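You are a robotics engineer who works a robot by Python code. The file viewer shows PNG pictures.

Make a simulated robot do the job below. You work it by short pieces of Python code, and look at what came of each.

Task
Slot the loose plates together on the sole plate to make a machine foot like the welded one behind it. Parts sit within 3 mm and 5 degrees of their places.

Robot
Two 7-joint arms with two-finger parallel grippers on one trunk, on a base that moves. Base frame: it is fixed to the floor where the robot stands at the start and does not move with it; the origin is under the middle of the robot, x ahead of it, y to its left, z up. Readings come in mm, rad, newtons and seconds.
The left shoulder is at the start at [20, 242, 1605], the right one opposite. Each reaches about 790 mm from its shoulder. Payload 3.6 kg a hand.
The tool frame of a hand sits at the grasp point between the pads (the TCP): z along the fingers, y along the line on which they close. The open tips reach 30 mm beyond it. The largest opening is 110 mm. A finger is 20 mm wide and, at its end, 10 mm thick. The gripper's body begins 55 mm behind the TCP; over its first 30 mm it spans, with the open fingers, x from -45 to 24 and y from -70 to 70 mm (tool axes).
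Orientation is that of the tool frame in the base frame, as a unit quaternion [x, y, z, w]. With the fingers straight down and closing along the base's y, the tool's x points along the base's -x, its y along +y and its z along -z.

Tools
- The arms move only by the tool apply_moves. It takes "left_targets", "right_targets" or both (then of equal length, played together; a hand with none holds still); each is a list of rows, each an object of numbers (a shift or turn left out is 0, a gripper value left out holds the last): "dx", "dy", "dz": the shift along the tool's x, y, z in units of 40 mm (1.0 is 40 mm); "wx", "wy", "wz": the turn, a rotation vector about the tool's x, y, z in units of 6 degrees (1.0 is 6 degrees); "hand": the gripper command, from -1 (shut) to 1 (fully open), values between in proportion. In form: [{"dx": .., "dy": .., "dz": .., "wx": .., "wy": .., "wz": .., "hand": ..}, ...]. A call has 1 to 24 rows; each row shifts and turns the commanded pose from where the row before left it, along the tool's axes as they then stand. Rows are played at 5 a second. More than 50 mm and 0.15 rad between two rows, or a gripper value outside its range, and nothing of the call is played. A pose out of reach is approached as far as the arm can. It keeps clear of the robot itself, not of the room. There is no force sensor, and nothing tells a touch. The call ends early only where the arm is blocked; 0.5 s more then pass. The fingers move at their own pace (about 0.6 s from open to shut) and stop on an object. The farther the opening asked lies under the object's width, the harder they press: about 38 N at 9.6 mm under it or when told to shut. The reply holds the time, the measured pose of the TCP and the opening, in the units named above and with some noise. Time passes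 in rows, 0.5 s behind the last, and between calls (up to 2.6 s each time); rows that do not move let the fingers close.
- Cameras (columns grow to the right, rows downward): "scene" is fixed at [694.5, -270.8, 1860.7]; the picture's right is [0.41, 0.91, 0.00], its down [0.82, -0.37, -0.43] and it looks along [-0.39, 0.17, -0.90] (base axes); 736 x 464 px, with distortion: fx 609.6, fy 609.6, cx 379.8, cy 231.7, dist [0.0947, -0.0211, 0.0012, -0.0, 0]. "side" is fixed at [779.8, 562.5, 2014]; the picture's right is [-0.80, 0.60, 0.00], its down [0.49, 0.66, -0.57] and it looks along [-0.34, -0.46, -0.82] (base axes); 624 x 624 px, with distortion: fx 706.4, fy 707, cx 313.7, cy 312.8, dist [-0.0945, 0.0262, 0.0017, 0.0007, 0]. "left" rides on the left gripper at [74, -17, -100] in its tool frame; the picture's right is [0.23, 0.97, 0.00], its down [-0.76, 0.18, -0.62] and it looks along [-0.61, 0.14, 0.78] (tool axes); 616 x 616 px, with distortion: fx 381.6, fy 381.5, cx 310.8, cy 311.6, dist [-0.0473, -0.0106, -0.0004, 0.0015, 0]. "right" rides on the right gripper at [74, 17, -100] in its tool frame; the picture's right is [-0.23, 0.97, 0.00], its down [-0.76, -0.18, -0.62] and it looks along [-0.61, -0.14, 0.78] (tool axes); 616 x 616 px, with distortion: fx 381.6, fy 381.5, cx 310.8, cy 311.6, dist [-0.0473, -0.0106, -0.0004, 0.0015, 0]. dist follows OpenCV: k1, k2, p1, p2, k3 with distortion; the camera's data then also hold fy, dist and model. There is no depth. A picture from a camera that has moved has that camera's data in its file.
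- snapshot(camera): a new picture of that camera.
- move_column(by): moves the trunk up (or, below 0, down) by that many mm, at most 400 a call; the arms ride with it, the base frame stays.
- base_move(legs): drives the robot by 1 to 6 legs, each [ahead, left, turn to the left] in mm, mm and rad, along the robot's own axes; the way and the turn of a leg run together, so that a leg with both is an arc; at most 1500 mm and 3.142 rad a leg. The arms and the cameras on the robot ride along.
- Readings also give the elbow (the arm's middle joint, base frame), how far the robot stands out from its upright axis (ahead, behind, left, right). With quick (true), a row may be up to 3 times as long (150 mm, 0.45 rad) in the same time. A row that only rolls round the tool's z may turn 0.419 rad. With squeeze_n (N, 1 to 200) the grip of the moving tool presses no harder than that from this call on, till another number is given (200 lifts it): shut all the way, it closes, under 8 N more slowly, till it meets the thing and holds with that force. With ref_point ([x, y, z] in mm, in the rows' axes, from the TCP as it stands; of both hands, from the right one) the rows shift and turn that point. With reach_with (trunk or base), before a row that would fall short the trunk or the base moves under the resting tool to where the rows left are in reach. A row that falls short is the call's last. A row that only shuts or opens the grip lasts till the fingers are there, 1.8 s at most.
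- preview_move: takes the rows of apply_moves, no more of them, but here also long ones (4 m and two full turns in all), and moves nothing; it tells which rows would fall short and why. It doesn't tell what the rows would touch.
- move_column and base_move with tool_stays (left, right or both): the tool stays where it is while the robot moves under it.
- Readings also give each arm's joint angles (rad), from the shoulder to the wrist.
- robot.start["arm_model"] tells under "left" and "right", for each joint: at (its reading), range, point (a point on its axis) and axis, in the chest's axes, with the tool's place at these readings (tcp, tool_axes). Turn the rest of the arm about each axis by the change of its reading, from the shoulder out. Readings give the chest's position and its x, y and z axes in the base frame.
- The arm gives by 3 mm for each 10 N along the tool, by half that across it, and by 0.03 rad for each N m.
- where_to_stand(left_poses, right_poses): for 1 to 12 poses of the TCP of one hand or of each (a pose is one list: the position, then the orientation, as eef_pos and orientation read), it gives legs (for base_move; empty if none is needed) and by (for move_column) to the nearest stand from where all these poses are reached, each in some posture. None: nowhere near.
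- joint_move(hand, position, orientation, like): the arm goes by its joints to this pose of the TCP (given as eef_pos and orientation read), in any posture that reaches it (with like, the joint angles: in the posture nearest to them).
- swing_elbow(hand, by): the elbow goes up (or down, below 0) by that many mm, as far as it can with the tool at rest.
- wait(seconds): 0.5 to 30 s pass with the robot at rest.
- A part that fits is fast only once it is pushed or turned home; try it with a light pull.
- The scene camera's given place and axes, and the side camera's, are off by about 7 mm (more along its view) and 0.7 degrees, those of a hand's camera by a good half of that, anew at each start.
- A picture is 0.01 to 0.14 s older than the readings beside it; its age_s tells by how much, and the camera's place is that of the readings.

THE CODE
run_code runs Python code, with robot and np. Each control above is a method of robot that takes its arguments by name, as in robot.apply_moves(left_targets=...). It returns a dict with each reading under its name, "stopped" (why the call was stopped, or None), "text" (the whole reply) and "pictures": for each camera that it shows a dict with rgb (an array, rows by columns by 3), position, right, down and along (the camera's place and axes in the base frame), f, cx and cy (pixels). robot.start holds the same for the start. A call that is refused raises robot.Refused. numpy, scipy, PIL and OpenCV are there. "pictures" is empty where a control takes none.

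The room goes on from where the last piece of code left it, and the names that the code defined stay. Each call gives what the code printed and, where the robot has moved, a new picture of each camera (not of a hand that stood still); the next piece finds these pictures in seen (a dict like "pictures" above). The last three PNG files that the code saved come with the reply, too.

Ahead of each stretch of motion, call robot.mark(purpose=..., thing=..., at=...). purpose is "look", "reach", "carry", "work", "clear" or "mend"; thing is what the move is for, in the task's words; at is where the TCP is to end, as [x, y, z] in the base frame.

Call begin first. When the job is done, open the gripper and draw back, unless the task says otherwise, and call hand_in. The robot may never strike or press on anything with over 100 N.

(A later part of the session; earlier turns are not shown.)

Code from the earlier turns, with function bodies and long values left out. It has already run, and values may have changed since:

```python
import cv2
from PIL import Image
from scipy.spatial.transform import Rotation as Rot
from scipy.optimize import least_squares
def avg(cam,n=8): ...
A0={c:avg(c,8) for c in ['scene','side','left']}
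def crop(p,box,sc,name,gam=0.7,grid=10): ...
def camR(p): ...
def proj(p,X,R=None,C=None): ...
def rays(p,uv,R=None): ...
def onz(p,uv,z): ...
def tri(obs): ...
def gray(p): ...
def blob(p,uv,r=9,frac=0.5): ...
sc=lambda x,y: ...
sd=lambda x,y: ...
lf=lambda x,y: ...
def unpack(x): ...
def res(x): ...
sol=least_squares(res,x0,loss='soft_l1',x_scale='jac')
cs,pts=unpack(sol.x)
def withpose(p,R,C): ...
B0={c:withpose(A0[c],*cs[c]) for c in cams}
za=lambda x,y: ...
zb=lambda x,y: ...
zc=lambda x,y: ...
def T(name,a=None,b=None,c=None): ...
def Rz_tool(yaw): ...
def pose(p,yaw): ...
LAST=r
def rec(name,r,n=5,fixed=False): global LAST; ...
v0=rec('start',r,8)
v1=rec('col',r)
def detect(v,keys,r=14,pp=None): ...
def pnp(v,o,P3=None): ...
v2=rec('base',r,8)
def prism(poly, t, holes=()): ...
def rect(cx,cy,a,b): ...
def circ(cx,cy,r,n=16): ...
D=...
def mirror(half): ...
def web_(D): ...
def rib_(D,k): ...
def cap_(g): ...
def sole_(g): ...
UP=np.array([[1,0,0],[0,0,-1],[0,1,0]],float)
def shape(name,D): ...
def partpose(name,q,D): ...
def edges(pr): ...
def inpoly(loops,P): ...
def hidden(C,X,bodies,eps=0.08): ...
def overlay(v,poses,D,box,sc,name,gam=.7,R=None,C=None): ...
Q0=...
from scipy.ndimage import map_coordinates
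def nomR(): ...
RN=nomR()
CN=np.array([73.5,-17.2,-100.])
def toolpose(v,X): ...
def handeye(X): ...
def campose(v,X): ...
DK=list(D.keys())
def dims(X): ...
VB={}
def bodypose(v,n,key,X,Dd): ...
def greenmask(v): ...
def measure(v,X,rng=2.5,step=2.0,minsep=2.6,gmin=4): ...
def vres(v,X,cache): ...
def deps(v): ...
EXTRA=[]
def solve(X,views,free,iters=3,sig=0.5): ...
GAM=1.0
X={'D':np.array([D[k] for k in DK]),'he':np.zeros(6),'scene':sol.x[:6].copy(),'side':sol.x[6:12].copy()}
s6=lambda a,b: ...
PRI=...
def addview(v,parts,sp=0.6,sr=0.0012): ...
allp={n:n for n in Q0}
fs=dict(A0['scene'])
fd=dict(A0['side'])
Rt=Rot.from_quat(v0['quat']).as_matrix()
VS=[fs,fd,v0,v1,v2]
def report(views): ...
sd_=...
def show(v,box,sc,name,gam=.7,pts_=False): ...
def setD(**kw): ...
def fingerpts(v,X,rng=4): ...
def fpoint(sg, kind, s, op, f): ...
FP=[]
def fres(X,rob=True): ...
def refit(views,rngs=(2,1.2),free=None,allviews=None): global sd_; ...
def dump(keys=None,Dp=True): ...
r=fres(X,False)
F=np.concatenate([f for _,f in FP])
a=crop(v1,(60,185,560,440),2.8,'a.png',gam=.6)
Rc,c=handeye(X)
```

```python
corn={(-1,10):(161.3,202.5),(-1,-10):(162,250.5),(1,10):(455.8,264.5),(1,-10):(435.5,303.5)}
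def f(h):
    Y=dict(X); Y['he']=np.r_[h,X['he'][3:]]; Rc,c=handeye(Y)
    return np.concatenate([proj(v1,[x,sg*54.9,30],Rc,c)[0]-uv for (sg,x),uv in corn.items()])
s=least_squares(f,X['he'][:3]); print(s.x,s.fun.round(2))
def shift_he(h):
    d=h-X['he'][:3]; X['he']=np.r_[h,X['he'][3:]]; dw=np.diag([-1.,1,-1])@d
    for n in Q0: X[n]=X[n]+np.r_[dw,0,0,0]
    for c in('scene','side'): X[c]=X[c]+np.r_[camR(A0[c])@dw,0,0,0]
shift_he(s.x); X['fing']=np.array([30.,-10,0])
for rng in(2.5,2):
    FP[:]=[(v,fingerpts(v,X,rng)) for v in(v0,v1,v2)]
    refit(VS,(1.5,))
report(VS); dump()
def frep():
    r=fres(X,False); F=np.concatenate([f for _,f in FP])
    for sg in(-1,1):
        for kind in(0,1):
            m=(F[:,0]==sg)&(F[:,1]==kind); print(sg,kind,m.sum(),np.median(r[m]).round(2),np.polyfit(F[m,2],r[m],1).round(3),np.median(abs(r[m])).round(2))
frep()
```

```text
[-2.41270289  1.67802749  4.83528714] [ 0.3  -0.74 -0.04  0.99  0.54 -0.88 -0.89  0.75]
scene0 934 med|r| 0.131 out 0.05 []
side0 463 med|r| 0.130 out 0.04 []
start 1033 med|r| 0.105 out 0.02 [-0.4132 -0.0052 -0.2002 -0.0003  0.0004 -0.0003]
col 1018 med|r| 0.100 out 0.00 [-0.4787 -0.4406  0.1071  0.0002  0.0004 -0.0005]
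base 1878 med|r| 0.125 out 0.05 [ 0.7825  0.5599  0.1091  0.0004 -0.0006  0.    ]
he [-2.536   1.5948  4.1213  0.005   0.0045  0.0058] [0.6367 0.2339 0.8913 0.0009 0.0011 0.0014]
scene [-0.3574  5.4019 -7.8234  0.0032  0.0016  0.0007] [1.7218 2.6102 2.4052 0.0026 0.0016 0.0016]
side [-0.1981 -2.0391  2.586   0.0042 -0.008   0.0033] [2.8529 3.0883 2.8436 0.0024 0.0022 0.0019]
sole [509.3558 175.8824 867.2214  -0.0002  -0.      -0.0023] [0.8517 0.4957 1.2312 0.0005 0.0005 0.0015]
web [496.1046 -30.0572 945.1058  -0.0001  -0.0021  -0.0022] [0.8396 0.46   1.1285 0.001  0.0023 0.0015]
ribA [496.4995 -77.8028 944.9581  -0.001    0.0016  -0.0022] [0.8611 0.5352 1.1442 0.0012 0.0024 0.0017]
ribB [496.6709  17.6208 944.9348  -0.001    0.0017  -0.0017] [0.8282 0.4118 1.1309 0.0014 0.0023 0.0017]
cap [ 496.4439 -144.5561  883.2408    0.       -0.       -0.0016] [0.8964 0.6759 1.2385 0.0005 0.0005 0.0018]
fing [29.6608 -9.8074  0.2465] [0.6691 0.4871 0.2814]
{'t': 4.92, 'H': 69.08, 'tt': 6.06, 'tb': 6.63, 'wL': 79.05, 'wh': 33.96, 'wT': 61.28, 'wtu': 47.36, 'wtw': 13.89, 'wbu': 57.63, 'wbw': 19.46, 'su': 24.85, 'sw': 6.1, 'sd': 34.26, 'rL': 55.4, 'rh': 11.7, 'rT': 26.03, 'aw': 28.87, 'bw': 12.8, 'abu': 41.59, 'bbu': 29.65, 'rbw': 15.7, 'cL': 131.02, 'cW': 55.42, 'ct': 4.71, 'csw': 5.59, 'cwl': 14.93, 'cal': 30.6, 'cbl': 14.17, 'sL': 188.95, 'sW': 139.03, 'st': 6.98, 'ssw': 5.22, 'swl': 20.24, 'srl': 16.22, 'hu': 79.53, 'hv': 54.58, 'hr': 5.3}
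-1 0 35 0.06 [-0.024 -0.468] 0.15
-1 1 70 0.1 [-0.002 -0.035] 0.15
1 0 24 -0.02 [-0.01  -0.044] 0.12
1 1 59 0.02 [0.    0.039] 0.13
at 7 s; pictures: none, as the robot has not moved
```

```python
from scipy.spatial.transform import Slerp
def cur():
    return np.array(LAST['left_eef_pos'],float),Rot.from_quat(LAST['left_orientation'])
def rows_from(poses,hands=None,start=None):
    p,R=cur() if start is None else start; rows=[]
    for i,(p2,R2) in enumerate(poses):
        d=R.inv().apply(p2-p)/40; w=np.degrees((R.inv()*R2).as_rotvec())/6
        row=dict(zip(['dx','dy','dz','wx','wy','wz'],map(float,np.r_[d,w])))
        if hands is not None and hands[i] is not None: row['hand']=float(hands[i])
        rows.append(row); p,R=np.array(p2,float),R2
    return rows
def ease(n):
    s=np.arange(1,n+1)/n; return 0.75*(3*s**2-2*s**3)+0.25*s
def curve(way,n,r=20):
    # polyline with rounded corners, eased in time
    way=[np.array(w,float) for w in way]; Pp=[way[0]]
    for a,b,c in zip(way[:-2],way[1:-1],way[2:]):
        la,lc=np.linalg.norm(a-b),np.linalg.norm(c-b); ra=min(r,la*.5 if a is not way[0] else la); rc=min(r,lc*.5 if c is not way[-1] else lc)
        A=b+(a-b)/la*ra; Cc=b+(c-b)/lc*rc
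        Pp+=[(1-t)**2*A+2*t*(1-t)*b+t*t*Cc for t in np.linspace(0,1,12)]
    Pp=np.array(Pp+[way[-1]]); L=np.r_[0,np.cumsum(np.linalg.norm(np.diff(Pp,axis=0),axis=1)+1e-9)]
    return np.stack([np.interp(ease(n)*L[-1],L,Pp[:,k]) for k in range(3)],1)
def rots(R0,R1,n,a=0,b=1):
    s=np.clip((np.arange(1,n+1)/n-a)/(b-a),0,1); s=.6*(3*s**2-2*s**3)+.4*s
    return list(Slerp([0,1],Rot.concatenate([R0,R1]))(s))
hv=lambda mm:mm/55-1
p,R=cur(); g=np.array([496.1,-30.05,937.]); Rg=Rz_tool(np.degrees(-0.002))
n=11; Pp=curve([p,[g[0],g[1],1008],g],n,25)
rows=rows_from(list(zip(Pp,rots(R,Rg,n,0,.6))),[hv(28)]*n)
print(Pp.round(1)); print(robot.preview_move(left_targets=rows)['text'])
robot.mark(purpose='reach',thing='long web plate',at=g.tolist())
r=robot.apply_moves(left_targets=rows)
v3=rec('webpre',r,6)
addview(v3,allp); refit([v3],(4,2.5,1.5),free=['dv_webpre']); report([v3])
show(v3,(100,0,500,400),3.2,'a.png')
```

```text
[[ 455.8  -27.6 1021.1]
 [ 463.3  -28.  1018.7]
 [ 473.2  -28.6 1015.4]
 [ 484.2  -29.3 1009.7]
 [ 492.7  -29.8  999.3]
 [ 496.   -30.   985.9]
 [ 496.1  -30.   972.3]
 [ 496.1  -30.   959.9]
 [ 496.1  -30.   949.4]
 [ 496.1  -30.   941.5]
 [ 496.1  -30.   937. ]]
every row is in reach
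webpre tcp [497.5 -32.  937.7] quat [ 0.002  1.     0.002 -0.003] open 28.1 stopped None cam in tool [ 71.83 -15.39 -98.83] j [0.377, 0.052, -0.433, 1.196, 0.775, -1.836, 0.951] chest [75.3, -179.0, 1455.2]
webpre 3391 med|r| 0.201 out 0.10 [-0.8053  0.5799 -0.573  -0.0026 -0.0008  0.002 ]
at 10 s; pictures: scene, left, side, a.png
```

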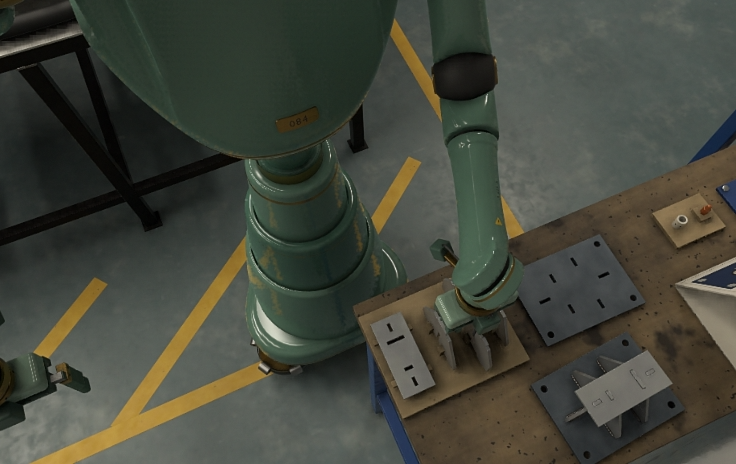

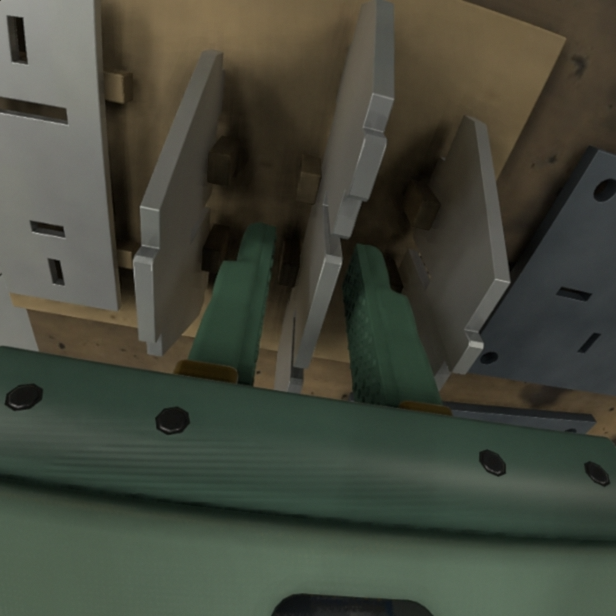

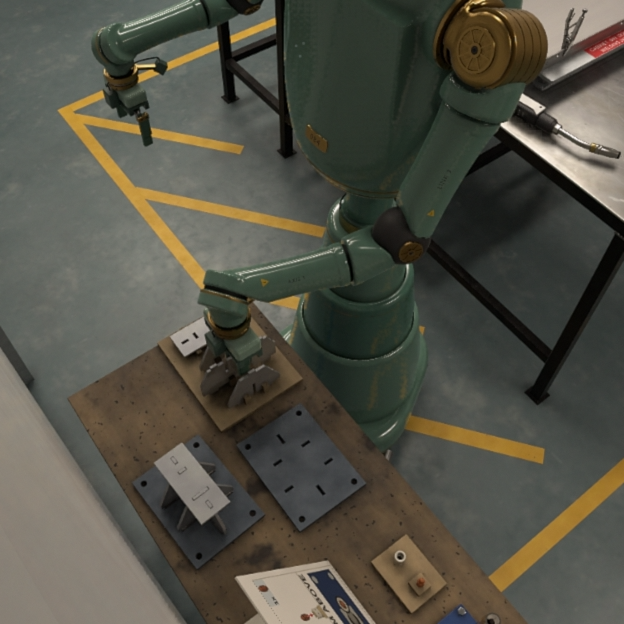

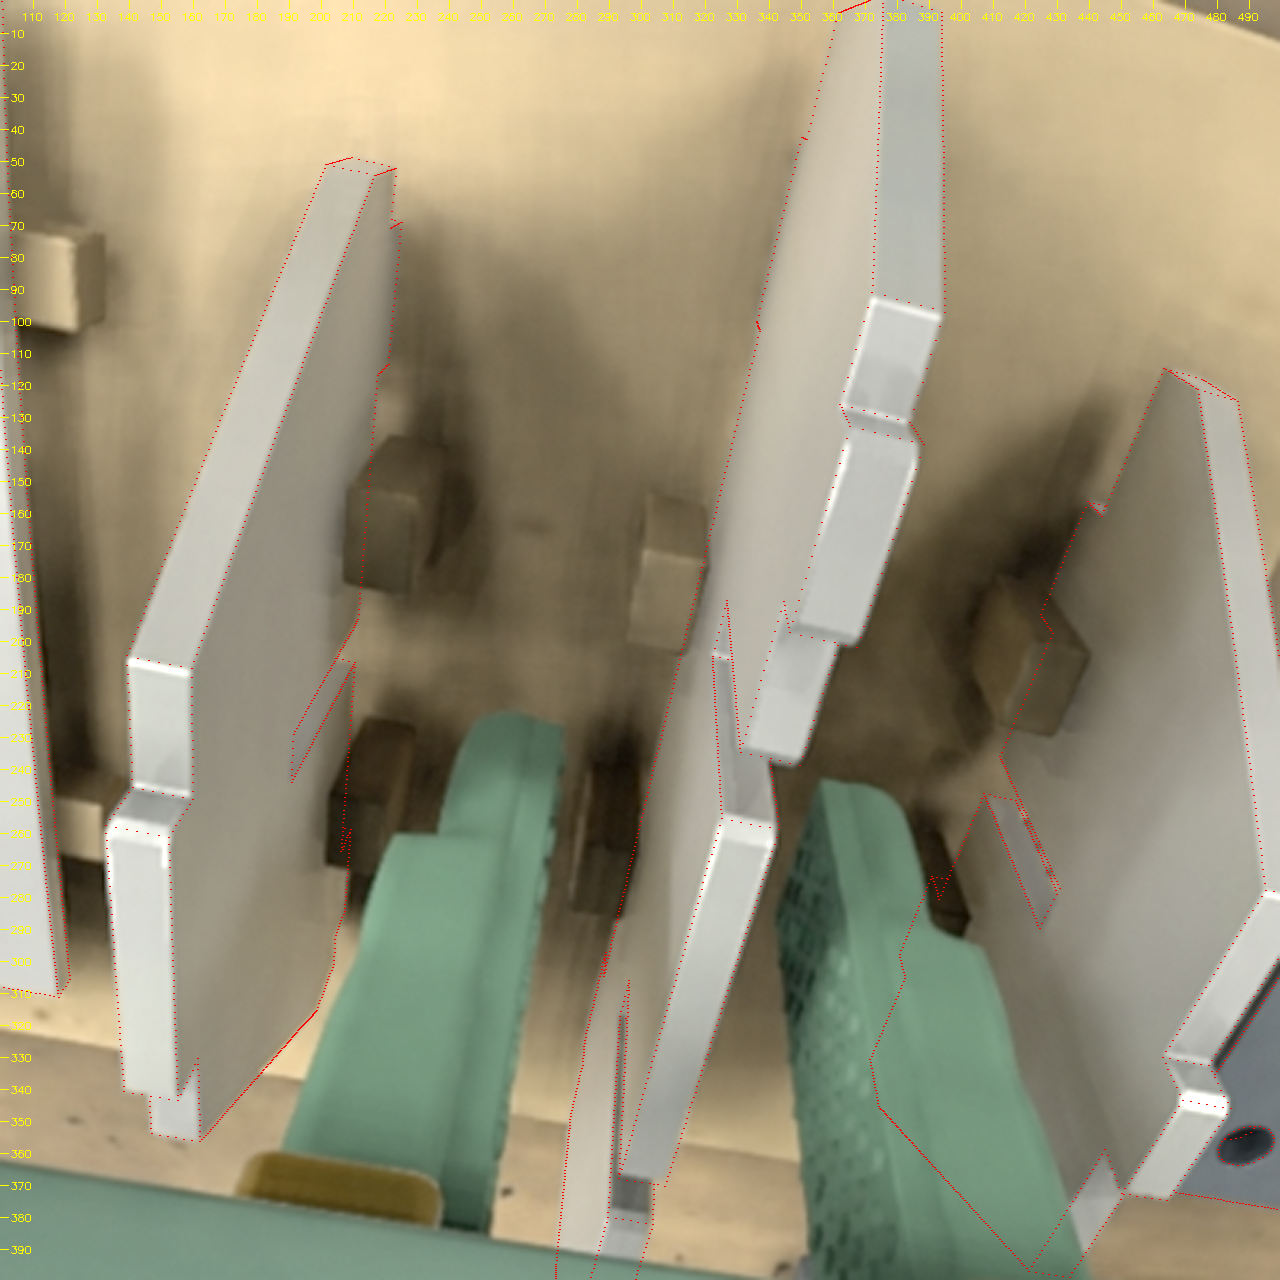

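```python
VS=[fs,fd,v0,v1,v2,v3]
FP.append((v3,fingerpts(v3,X,2.5)[lambda_:=slice(None)])) if False else None
F3=fingerpts(v3,X,2.5); F3=F3[~((F3[:,0]==-1)&(F3[:,1]==1))]; FP.append((v3,F3))
refit(VS,(2,1.5,1.2)); report(VS); dump(); frep()
def rel(v,n,key):
    Rt,t=toolpose(v,X); M=Rt@np.diag([-1.,1,-1]); q=X[key]
    return np.r_[M.T@(q[:3]-t),Rot.from_matrix(M.T@Rot.from_rotvec(q[3:]).as_matrix()).as_rotvec()]
print('web in hand',rel(v3,'web','web').round(4))
r=robot.wait(seconds=0.5); print(r['left_eef_pos'],r['left_orientation'])
crop(v3,(300,80,410,270),7,'a.png',gam=1.5); crop(v3,(440,260,520,390),9,'b.png',gam=1.3)
```

```text
scene0 919 med|r| 0.125 out 0.03 []
side0 460 med|r| 0.131 out 0.03 []
start 1026 med|r| 0.118 out 0.02 [-0.2077 -0.0903 -0.0121 -0.0001  0.0006 -0.0008]
col 1021 med|r| 0.099 out 0.00 [-0.3265 -0.6103  0.1682  0.0007  0.0003 -0.0007]
base 1858 med|r| 0.134 out 0.03 [ 1.03    0.3723  0.323   0.0008 -0.0001 -0.0006]
webpre 3318 med|r| 0.132 out 0.05 [-0.5714  0.4444 -0.4896 -0.002  -0.0007  0.0015]
he [-1.7578  1.3325  2.9461  0.0052  0.0043  0.0049] [0.5146 0.1728 0.7023 0.0008 0.0009 0.0012]
scene [-1.3128  4.5086 -8.9766  0.0033  0.0013  0.0012] [1.5446 2.5384 1.9992 0.0025 0.0015 0.0014]
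side [ 0.5004 -1.9905  1.7022  0.0033 -0.0076  0.0037] [2.8028 3.0509 2.4769 0.0024 0.0021 0.0017]
sole [508.7646 175.6659 868.4723  -0.0001  -0.0001  -0.0018] [0.6741 0.4316 0.9434 0.0005 0.0005 0.0013]
web [495.9087 -30.4196 946.3628  -0.0005  -0.0035  -0.0022] [0.6607 0.3465 0.8678 0.0007 0.0015 0.0013]
ribA [496.1963 -78.2416 945.9584  -0.0008   0.0016  -0.0016] [0.6782 0.3972 0.8769 0.0009 0.0014 0.0013]
ribB [496.1674  17.2733 946.2597   0.0008   0.0003  -0.0008] [0.6522 0.3222 0.8653 0.0011 0.0013 0.0014]
cap [ 495.9317 -144.9018  884.5393    0.0001   -0.       -0.0003] [0.7058 0.4992 0.9485 0.0005 0.0005 0.0014]
fing [29.8085 -9.8623  0.8344] [0.6659 0.4864 0.0817]
{'t': 4.88, 'H': 69.28, 'tt': 6.15, 'tb': 6.73, 'wL': 79.35, 'wh': 34.08, 'wT': 61.39, 'wtu': 47.68, 'wtw': 13.76, 'wbu': 57.72, 'wbw': 19.21, 'su': 24.87, 'sw': 5.97, 'sd': 34.87, 'rL': 55.61, 'rh': 11.68, 'rT': 25.91, 'aw': 29.14, 'bw': 13.17, 'abu': 41.62, 'bbu': 29.68, 'rbw': 15.73, 'cL': 131.0, 'cW': 55.49, 'ct': 4.87, 'csw': 5.77, 'cwl': 14.59, 'cal': 30.73, 'cbl': 14.65, 'sL': 189.01, 'sW': 139.02, 'st': 7.08, 'ssw': 5.3, 'swl': 20.29, 'srl': 16.21, 'hu': 79.57, 'hv': 54.56, 'hr': 5.34}
-1 0 45 0.17 [ 0.041 -0.453] 0.28
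-1 1 70 0.09 [-0.001 -0.04 ] 0.16
1 0 30 0.02 [ 0.008 -0.047] 0.18
1 1 82 -0.02 [-0.001  0.017] 0.14
web in hand [-1.0716  1.1515  9.1445 -0.0025 -0.0088  0.0004]
[497.5, -32.2, 937.7] [0.002, 1.0, 0.002, -0.003]
at 10 s; pictures: scene, side, a.png, b.png
```

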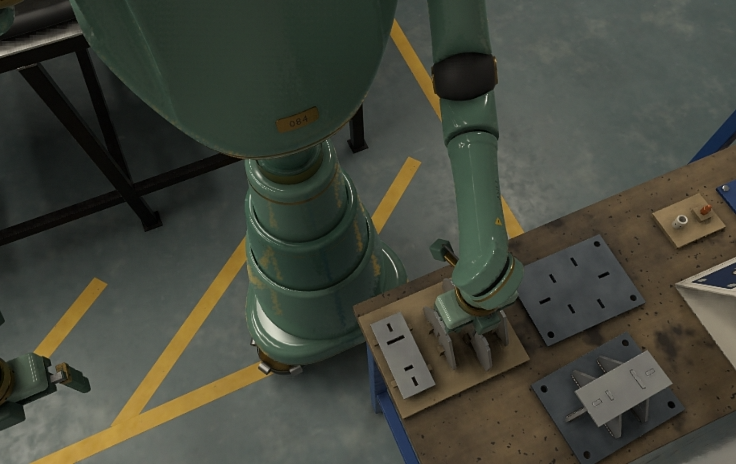

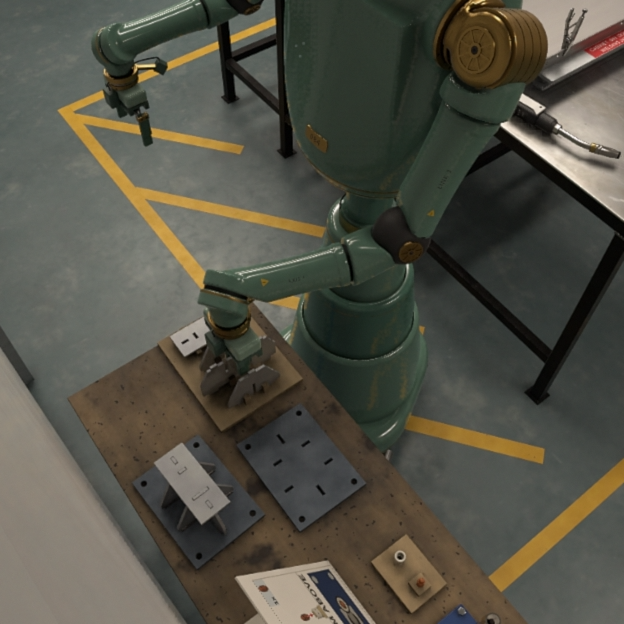

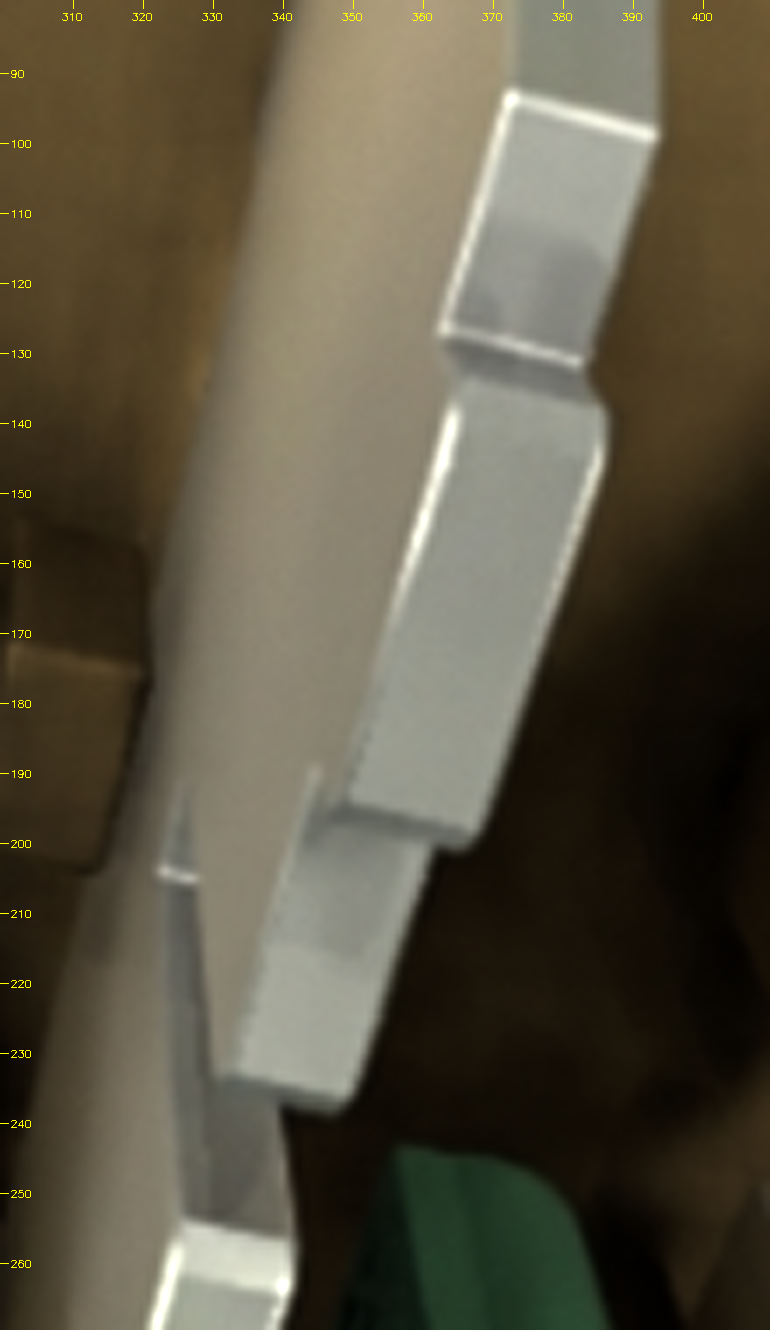

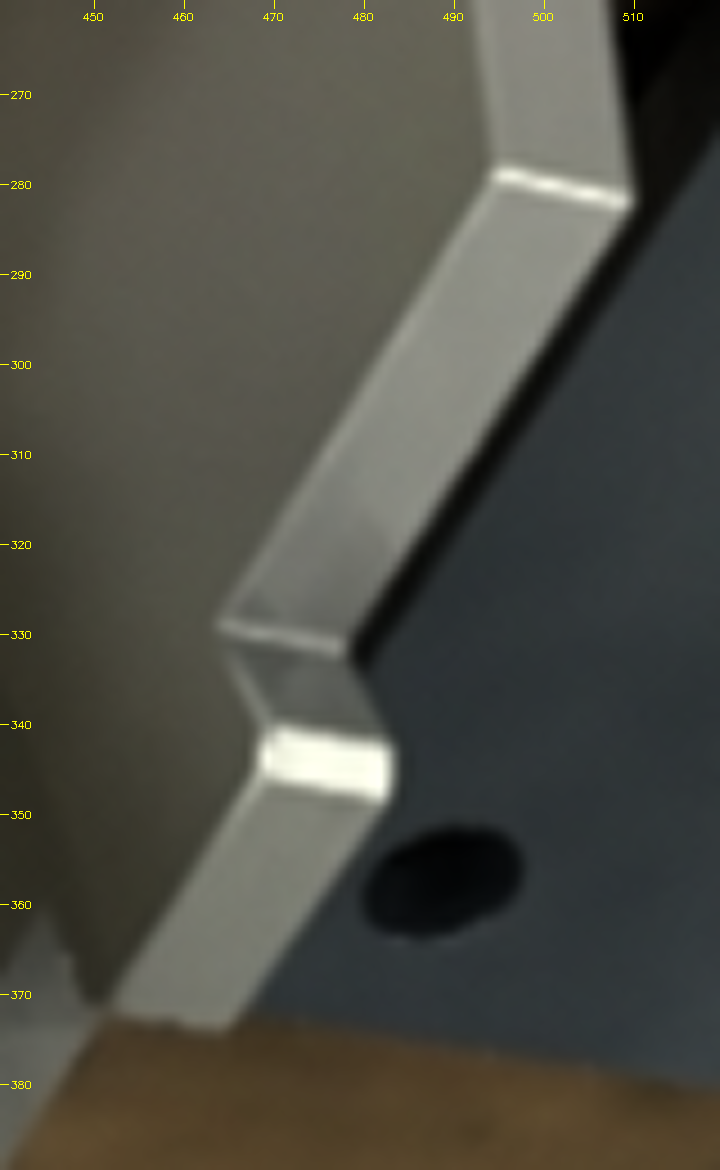

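```python
DK+=['ch','cs']; X['D']=np.r_[X['D'],1.1,1.1]; PRI['D']=(X['D'].copy(),np.ones(len(DK))*1.0)
def web_(g):
    H=g['H'];c=g['ch'];s=g['cs'];a,b=g['wbu']-g['wbw']/2,g['wbu']+g['wbw']/2;e,f=g['wtu']-g['wtw']/2,g['wtu']+g['wtw']/2;i,j=g['su']-g['sw']/2,g['su']+g['sw']/2;T=H+g['tt'];B=-g['tb']
    half=[(a,0),(a,B+c),(a+c,B),(b-c,B),(b,B+c),(b,0),(g['wL'],0),(g['wL'],g['wh']),(g['wT'],H),(f,H),(f,T-c),(f-c,T),(e+c,T),(e,T-c),(e,H),(j+s,H),(j,H-s),(j,H-g['sd']),(i,H-g['sd']),(i,H-s),(i-s,H)]
    return prism(mirror(half),g['t'])
def rib_(g,k):
    H=g['H'];c=g['ch'];s=g['cs'];bu=g[k+'bu'];w=g[k+'w']/2;a,b=bu-g['rbw']/2,bu+g['rbw']/2;j=g['sw']/2;T=H+g['tt'];B=-g['tb']
    half=[(j,g['sd']),(j,s),(j+s,0),(a,0),(a,B+c),(a+c,B),(b-c,B),(b,B+c),(b,0),(g['rL'],0),(g['rL'],g['rh']),(g['rT'],H),(w,H),(w,T-c),(w-c,T)]
    return prism(mirror(half),g['t'])
setD(wtw=14.2,aw=30,bw=13.5)
PRI['fing']=(np.array([30.,-10,.5]),np.array([.7,.5,1.]))
for n in('web','ribA','ribB'): PRI[n][1][4]=0.001
refit(VS,(2,1.5,1.2)); report(VS); dump(); frep()
print('web in hand',rel(v3,'web','web').round(4))
show(v3,(300,80,410,270),7,'a.png')
```

```text
scene0 914 med|r| 0.127 out 0.03 []
side0 461 med|r| 0.127 out 0.04 []
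start 1007 med|r| 0.116 out 0.02 [-0.2369 -0.213  -0.0118  0.0004  0.0006 -0.0005]
col 1018 med|r| 0.098 out 0.00 [-0.2739 -0.5401  0.1732  0.0006  0.0005 -0.0006]
base 1856 med|r| 0.131 out 0.03 [ 0.9622  0.4022  0.3049  0.0008 -0.0004 -0.0007]
webpre 3408 med|r| 0.132 out 0.05 [-0.5408  0.4626 -0.4852 -0.0021 -0.0006  0.0012]
he [-1.5815  1.3506  2.8135  0.0053  0.0039  0.0051] [0.5158 0.1732 0.7044 0.0008 0.0008 0.0012]
scene [-0.8608  4.5628 -9.7658  0.0031  0.0018  0.0009] [1.5396 2.5453 1.8083 0.0025 0.0015 0.0014]
side [ 0.1824 -2.0191  1.2589  0.0032 -0.0079  0.0036] [2.7991 3.0442 2.2326 0.0024 0.0021 0.0017]
sole [508.7796 175.6839 868.6106  -0.0002  -0.0001  -0.0019] [0.6545 0.4096 0.9025 0.0005 0.0005 0.0013]
web [495.9746 -30.4258 946.5854  -0.0004  -0.0004  -0.0024] [0.6499 0.3398 0.843  0.0007 0.0008 0.0013]
ribA [496.1332 -78.2527 946.0985  -0.0013   0.0006  -0.0022] [0.6679 0.3792 0.8523 0.0008 0.0008 0.0013]
ribB [496.1458  17.227  946.5235   0.0013   0.0001  -0.0017] [0.6397 0.321  0.8409 0.001  0.0008 0.0014]
cap [ 495.8733 -144.9907  884.5645    0.0001   -0.0001   -0.001 ] [0.6971 0.4635 0.9083 0.0005 0.0005 0.0014]
fing [29.8203 -9.8589  0.9124] [0.6657 0.4864 0.0856]
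{'t': 4.88, 'H': 69.44, 'tt': 6.14, 'tb': 6.76, 'wL': 79.32, 'wh': 34.13, 'wT': 61.58, 'wtu': 47.8, 'wtw': 14.4, 'wbu': 57.73, 'wbw': 19.37, 'su': 24.89, 'sw': 5.71, 'sd': 34.95, 'rL': 55.65, 'rh': 11.76, 'rT': 25.95, 'aw': 29.4, 'bw': 13.91, 'abu': 41.65, 'bbu': 29.7, 'rbw': 15.82, 'cL': 131.17, 'cW': 55.52, 'ct': 4.87, 'csw': 5.77, 'cwl': 14.61, 'cal': 30.74, 'cbl': 14.7, 'sL': 189.04, 'sW': 139.08, 'st': 7.08, 'ssw': 5.3, 'swl': 20.26, 'srl': 16.23, 'hu': 79.58, 'hv': 54.59, 'hr': 5.34, 'ch': 1.24, 'cs': 1.47}
-1 0 45 0.14 [ 0.042 -0.518] 0.28
-1 1 70 0.1 [-0.002 -0.036] 0.15
1 0 30 0.01 [ 0.005 -0.039] 0.17
1 1 82 -0.01 [-0.     0.033] 0.12
web in hand [-1.0378  1.1267  9.363  -0.0023 -0.0058  0.0004]
at 10 s; pictures: a.png
```

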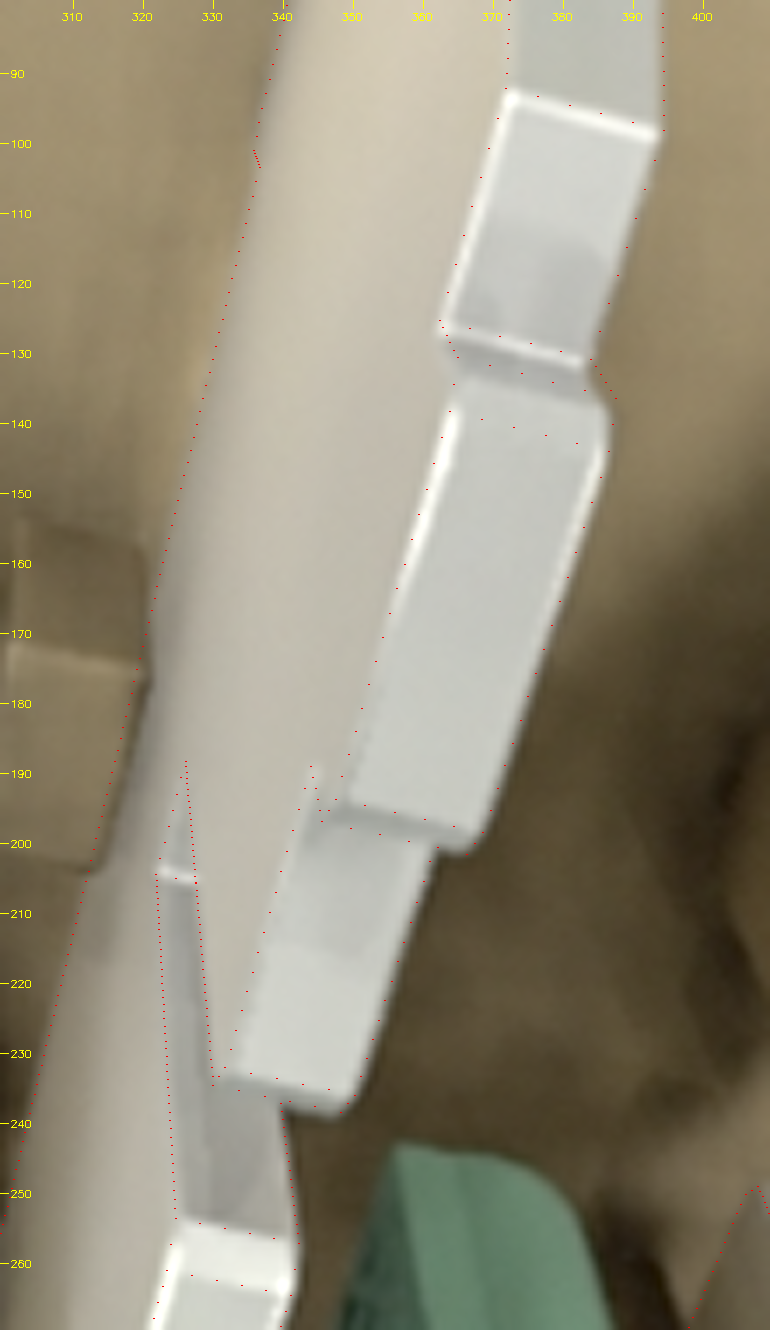

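```python
FL=np.array([-1.,1,-1])
def hrow(d=(0,0,0),w=(0,0,0),hand=None):
    row=dict(zip(['dx','dy','dz','wx','wy','wz'],map(float,np.r_[FL*np.array(d)/40,np.degrees(FL*np.array(w))/6])))
    if hand is not None: row['hand']=float(hand)
    return row
robot.mark(purpose='reach',thing='long web plate',at=[496.3,-30.9,937.7])
r=robot.apply_moves(left_targets=[hrow((-1.04,1.13,0),(-0.0023,-0.0058,0.0004),hv(16)),hrow(hand=-1)])
v4=rec('webgrip',r,6)
X['in_web']=np.r_[0,0,9.4,0,0,0]; PRI['in_web']=(X['in_web'].copy(),np.r_[5,1.,5,.02,.05,.02])
pp=dict(allp); pp['web']='in_web'
addview(v4,pp); refit([v4],(4,2.5,1.5),free=['dv_webgrip','in_web']); report([v4]); print(X['in_web'].round(4), rel(v4,'web','web').round(4))
show(v4,(100,0,500,400),3.2,'a.png')
```

```text
webgrip tcp [496.4 -30.6 937.7] quat [0.002 1.    0.    0.001] open 4.7 stopped None cam in tool [ 73.83 -17.2  -99.35] j [0.37, 0.059, -0.431, 1.206, 0.773, -1.829, 0.948] chest [75.4, -179.0, 1455.2]
webgrip 3248 med|r| 0.137 out 0.06 [-0.1039  0.3501 -0.8253 -0.0008  0.0006  0.0014]
[ 0.0523 -0.0967  8.7682  0.0018  0.0123 -0.    ] [-0.3075 -0.1849  9.711   0.0004  0.001   0.0002]
at 11 s; pictures: scene, left, side, a.png
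```

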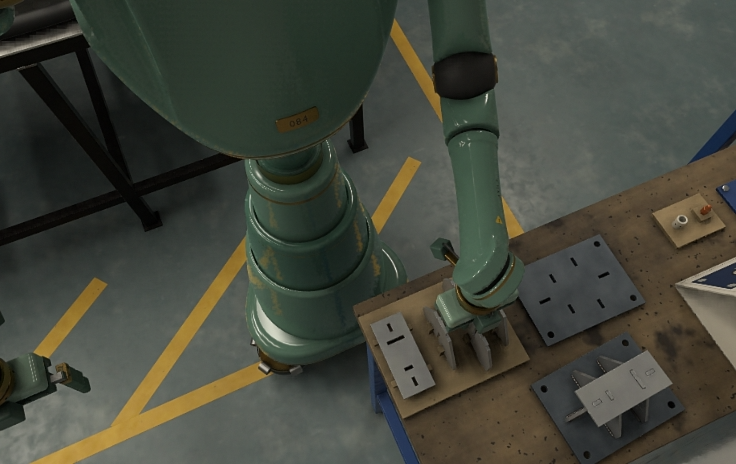

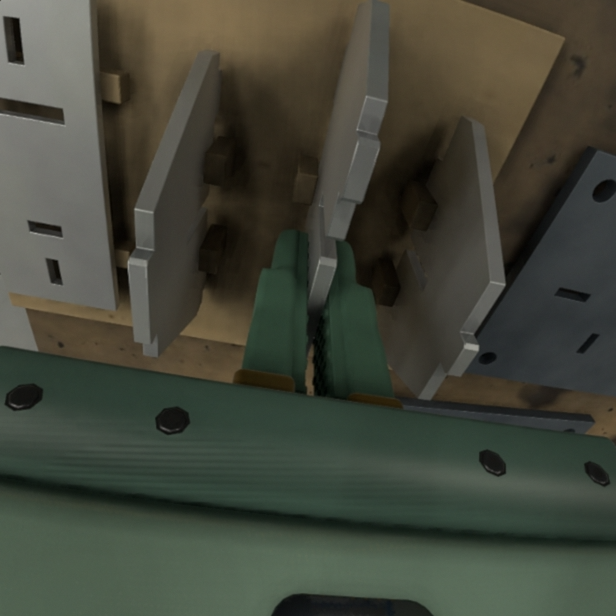

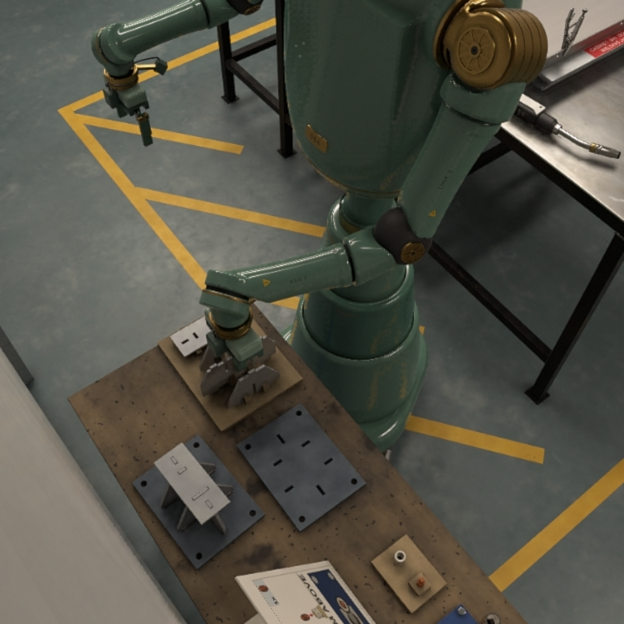

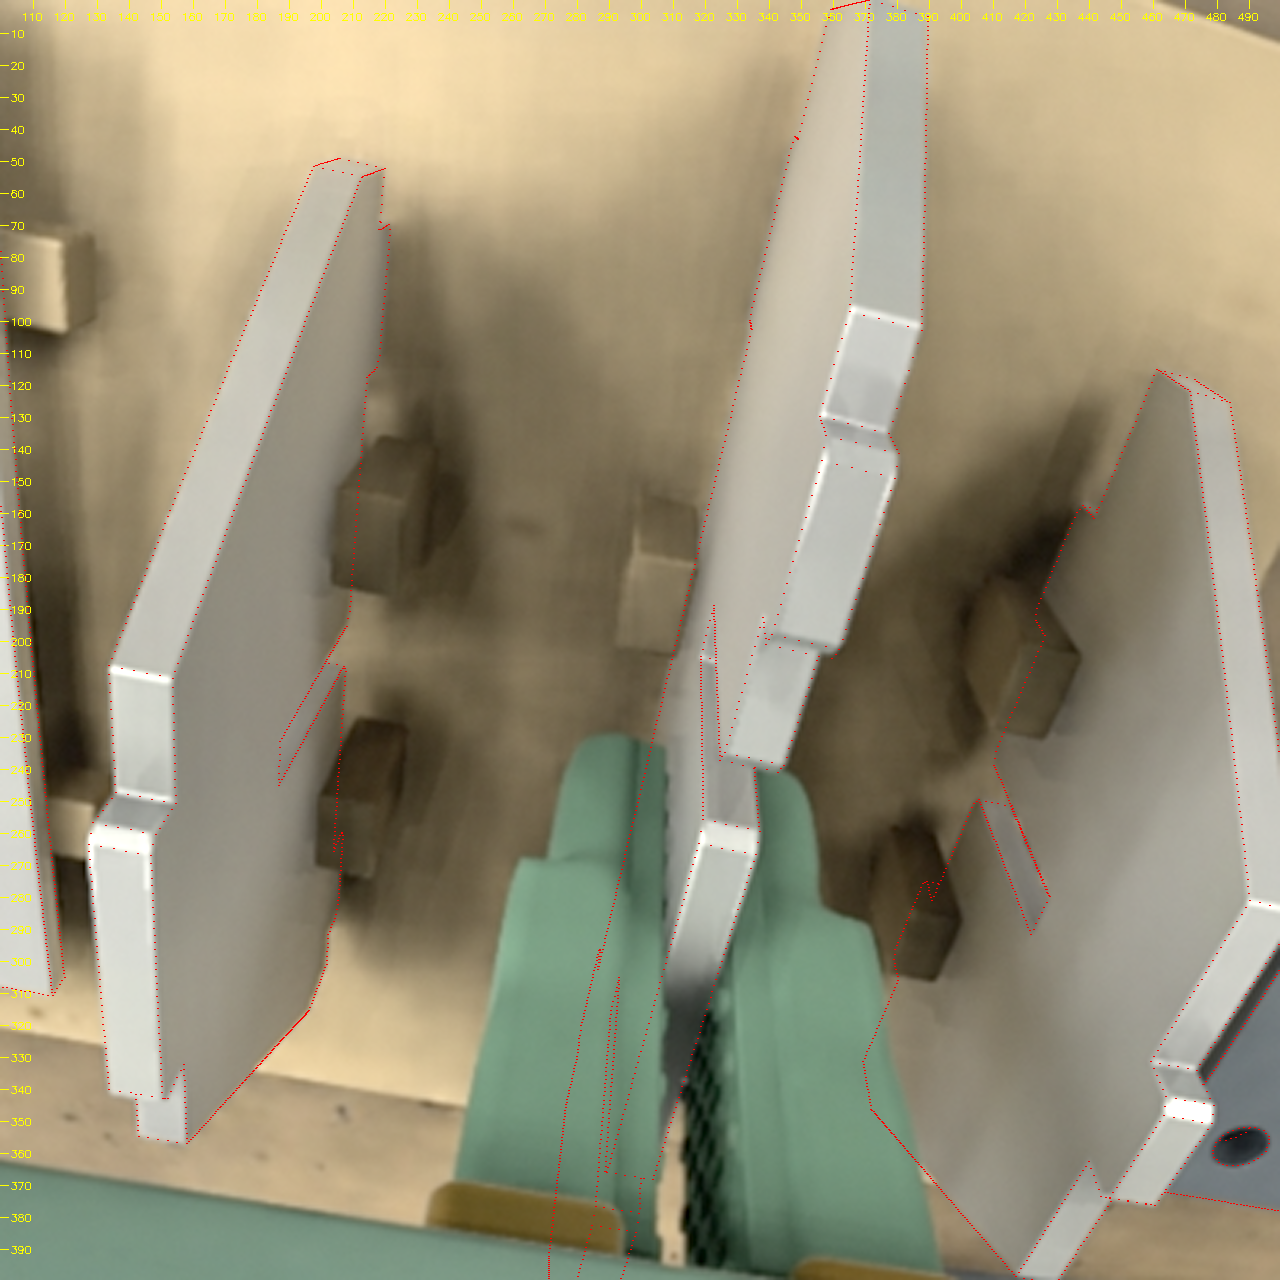

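```python
m=rel(v4,'web','web'); m[[1,3,5]]=X['in_web'][[1,3,5]]; X['in_web']=m.copy(); PRI['in_web']=(m.copy(),np.r_[.15,.2,.15,.003,.001,.002])
def ss(i,a,b,lin=0.0):
    s=np.clip((i-a)/(b-a),0,1); return (1-lin)*(3*s**2-2*s**3)+lin*s
def transfer(p1,R1,ztop,n,up,xy,rot,down,lin=.55):
    p0,R0=cur(); out=[]; sl=Slerp([0,1],Rot.concatenate([R0,R1]))
    for i in range(1,n+1):
        s=ss(i,*xy,.15); z=p0[2]+(ztop-p0[2])*ss(i,*up,.1)+(p1[2]-ztop)*ss(i,*down,.1)
        out.append((np.r_[p0[:2]+(p1[:2]-p0[:2])*s,z],sl(ss(i,*rot,lin))))
    return out
def cloud(n,q,step=3):
    Dd=dims(X); R,t=partpose(n,q,Dd); E=edges(shape(n,Dd))@R.T+t
    return np.concatenate([np.linspace(e[0],e[1],max(2,int(np.linalg.norm(e[1]-e[0])/step))) for e in E])
from scipy.spatial import cKDTree
def clearance(path,held,others):
    tr=cKDTree(np.concatenate([cloud(n,X[k]) for n,k in others])); H=cloud(*[held[0],X[held[1]]])
    return np.array([tr.query((R.apply(H*FL))+p)[0].min() for p,R in path]).round(0)
def tool_for(qw,qin):
    # tool pose that puts the held part (qin, hand frame) at world pose qw
    M=Rot.from_rotvec(qw[3:])*Rot.from_rotvec(qin[3:]).inv(); t=qw[:3]-M.apply(qin[:3])
    return t,Rot.from_matrix(M.as_matrix()@np.diag(FL))
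def goal(part,lift=0):
    Dd=dims(X); s=X['sole']; Rs=Rot.from_rotvec(s[3:])
    off={'web':(0,0,Dd['H']),'ribA':(0,Dd['su'],Dd['H']),'ribB':(0,-Dd['su'],Dd['H']),'cap':(0,0,Dd['H']+Dd['ct'])}[part]
    yaw=-90 if part in('web','cap') else 0
    return np.r_[s[:3]+Rs.apply(np.array(off)+[0,0,lift]),(Rs*Rot.from_euler('z',yaw,degrees=True)).as_rotvec()]
t,Rg=tool_for(goal('web',6.8+8),X['in_web']); print(t,Rg.as_quat())
path=transfer(t,Rg,1046,24,(0,7),(5,18),(6,20),(14,24))
print(clearance(path,('web','in_web'),[('ribA','ribA'),('ribB','ribB'),('sole','sole')]))
rows=rows_from(path); print(max(abs(r_['wz']) for r_ in rows)*np.radians(6))
pv=robot.preview_move(left_targets=rows)['text']; print(pv)
if 'every row' in pv:
    robot.mark(purpose='carry',thing='long web plate',at=t.tolist())
    r=robot.apply_moves(left_targets=rows)
    v5=rec('webhover',r,8)
    addview(v5,dict(sole='sole',web='in_web',ribA='ribA',ribB='ribB',cap='cap')); refit([v5],(6,4,2.5,1.5),free=['dv_webhover']); report([v5])
    show(v5,(0,0,616,420),2.3,'a.png')
```

```text
[508.85051757 175.38143811 943.13693094] [ 0.70775989  0.70645228 -0.00103592 -0.00019422]
[43. 43. 43. 43. 44. 46. 43. 35. 34. 37. 42. 50. 57. 65. 69. 73. 76. 74. 59. 45. 31. 20. 12.  8.]
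0.1367416945791044
every row is in reach
webhover tcp [510.7 177.2 957.7] quat [0.708 0.706 0.003 0.   ] open 4.6 stopped None cam in tool [ 73.78 -16.19 -99.56] j [0.414, 0.464, -0.36, 1.173, 1.091, -1.749, -0.92] chest [71.4, -180.7, 1456.0]
webhover 730 med|r| 0.124 out 0.14 [-0.7932 -0.0839  0.3014 -0.002   0.0007  0.0016]
at 16 s; pictures: scene, left, side, a.png
```

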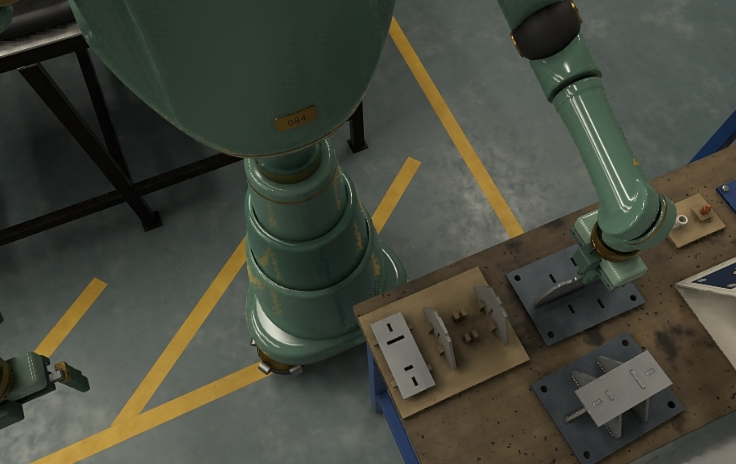

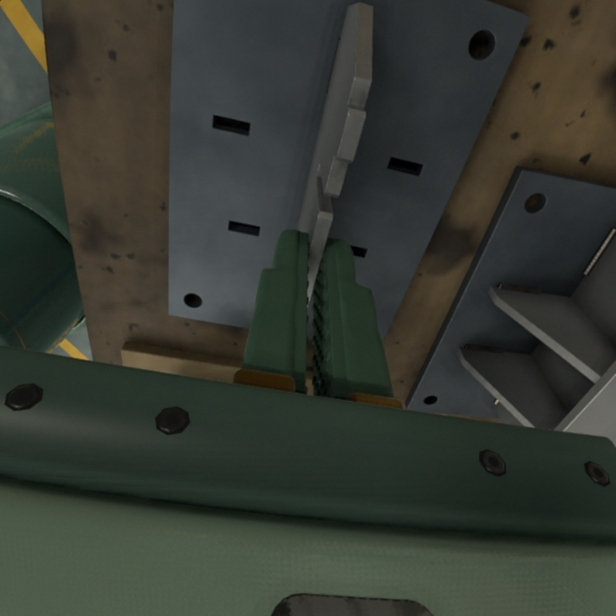

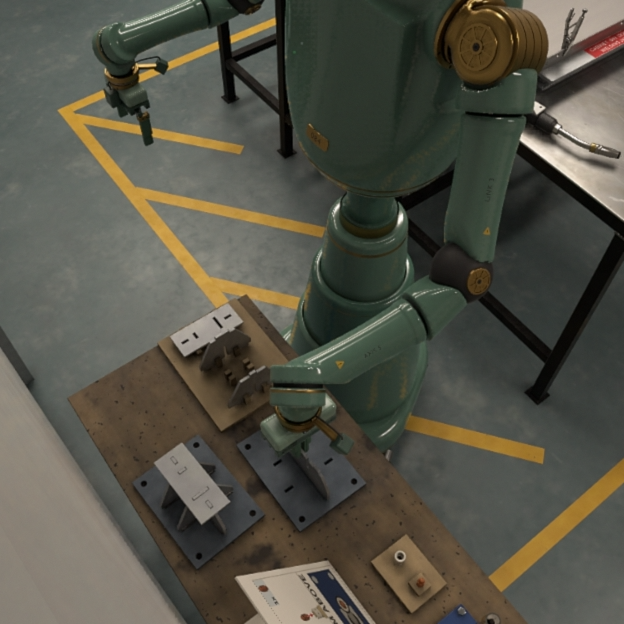

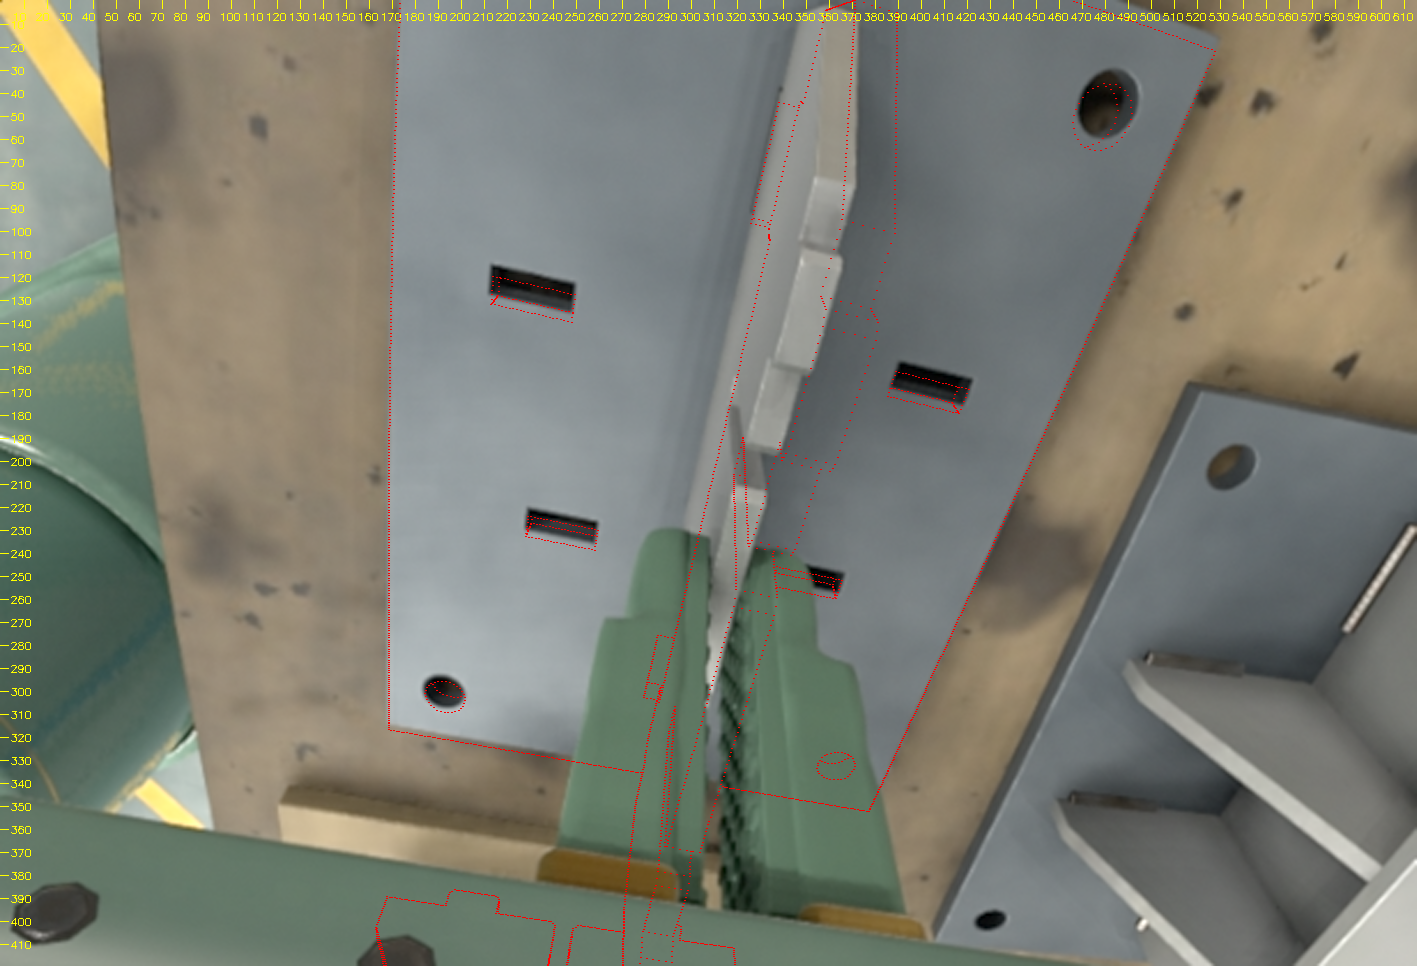

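```python
print(r['text'])
s5=avg('scene',8); d5=avg('side',8)
s5.update(fixed='scene',name='scene5',hand='webhover'); d5.update(fixed='side',name='side5',hand='webhover')
def world(v):
    R,C=campose(v,X); return withpose(v,R,C)
# corners of the web in the hand camera -> hand frame (on the -y face)
Rc,c=handeye(X); vh=withpose(v5,Rc*FL[None,:],c*FL)
def onface(uv,y=-2.45):
    d=rays(vh,uv); t=(y-vh['position'][1])/d[:,1]; return vh['position']+d*t[:,None]
print(onface([(369.5,81),(366,112),(355,162),(338,195),(333,212)],2.45).round(1))
crop(v5,(270,0,400,260),5,'a.png'); crop(s5,(500,225,660,355),8,'b.png',gam=.6); crop(d5,(230,400,380,535),9,'c.png',gam=.6)
```

```text
time_s: 16.3
left_eef_pos: [510.7, 177.2, 957.7]
left_orientation: [0.708, 0.706, 0.003, 0.0]
left_opening: 4.6
left_joint angles: [0.414, 0.464, -0.36, 1.173, 1.091, -1.749, -0.92]
left_elbow: [227.0, 194.7, 1206.3]
right_eef_pos: [360.9, -652.7, 986.6]
right_orientation: [-0.002, 1.0, 0.001, 0.001]
right_opening: 109.9
right_joint angles: [-0.182, 0.651, 0.155, 1.651, 1.258, -1.862, 0.518]
right_elbow: [73.7, -610.4, 1209.2]
left joints allow a turn about the tool's z of: [2.094, -5.236]
trunk travel left (down, up): [-568.0, 195.0]
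robot x, y, heading: [70.8, -178.4, 0.001]
stands out: [499.0, 320.0, 454.0, 545.0]
chest position: [71.4, -180.7, 1456.0]
chest axes: [[0.9999, 0.0039, -0.0094], [-0.0039, 1.0, 0.0013], [0.0094, -0.0013, 1.0]]
[[-61.8   2.4 -23. ]
 [-55.3   2.4 -14.1]
 [-43.5   2.4  -8.6]
 [-28.7   2.4 -21.8]
 [-22.5   2.4 -22.2]]
at 16 s; pictures: a.png, b.png, c.png
```

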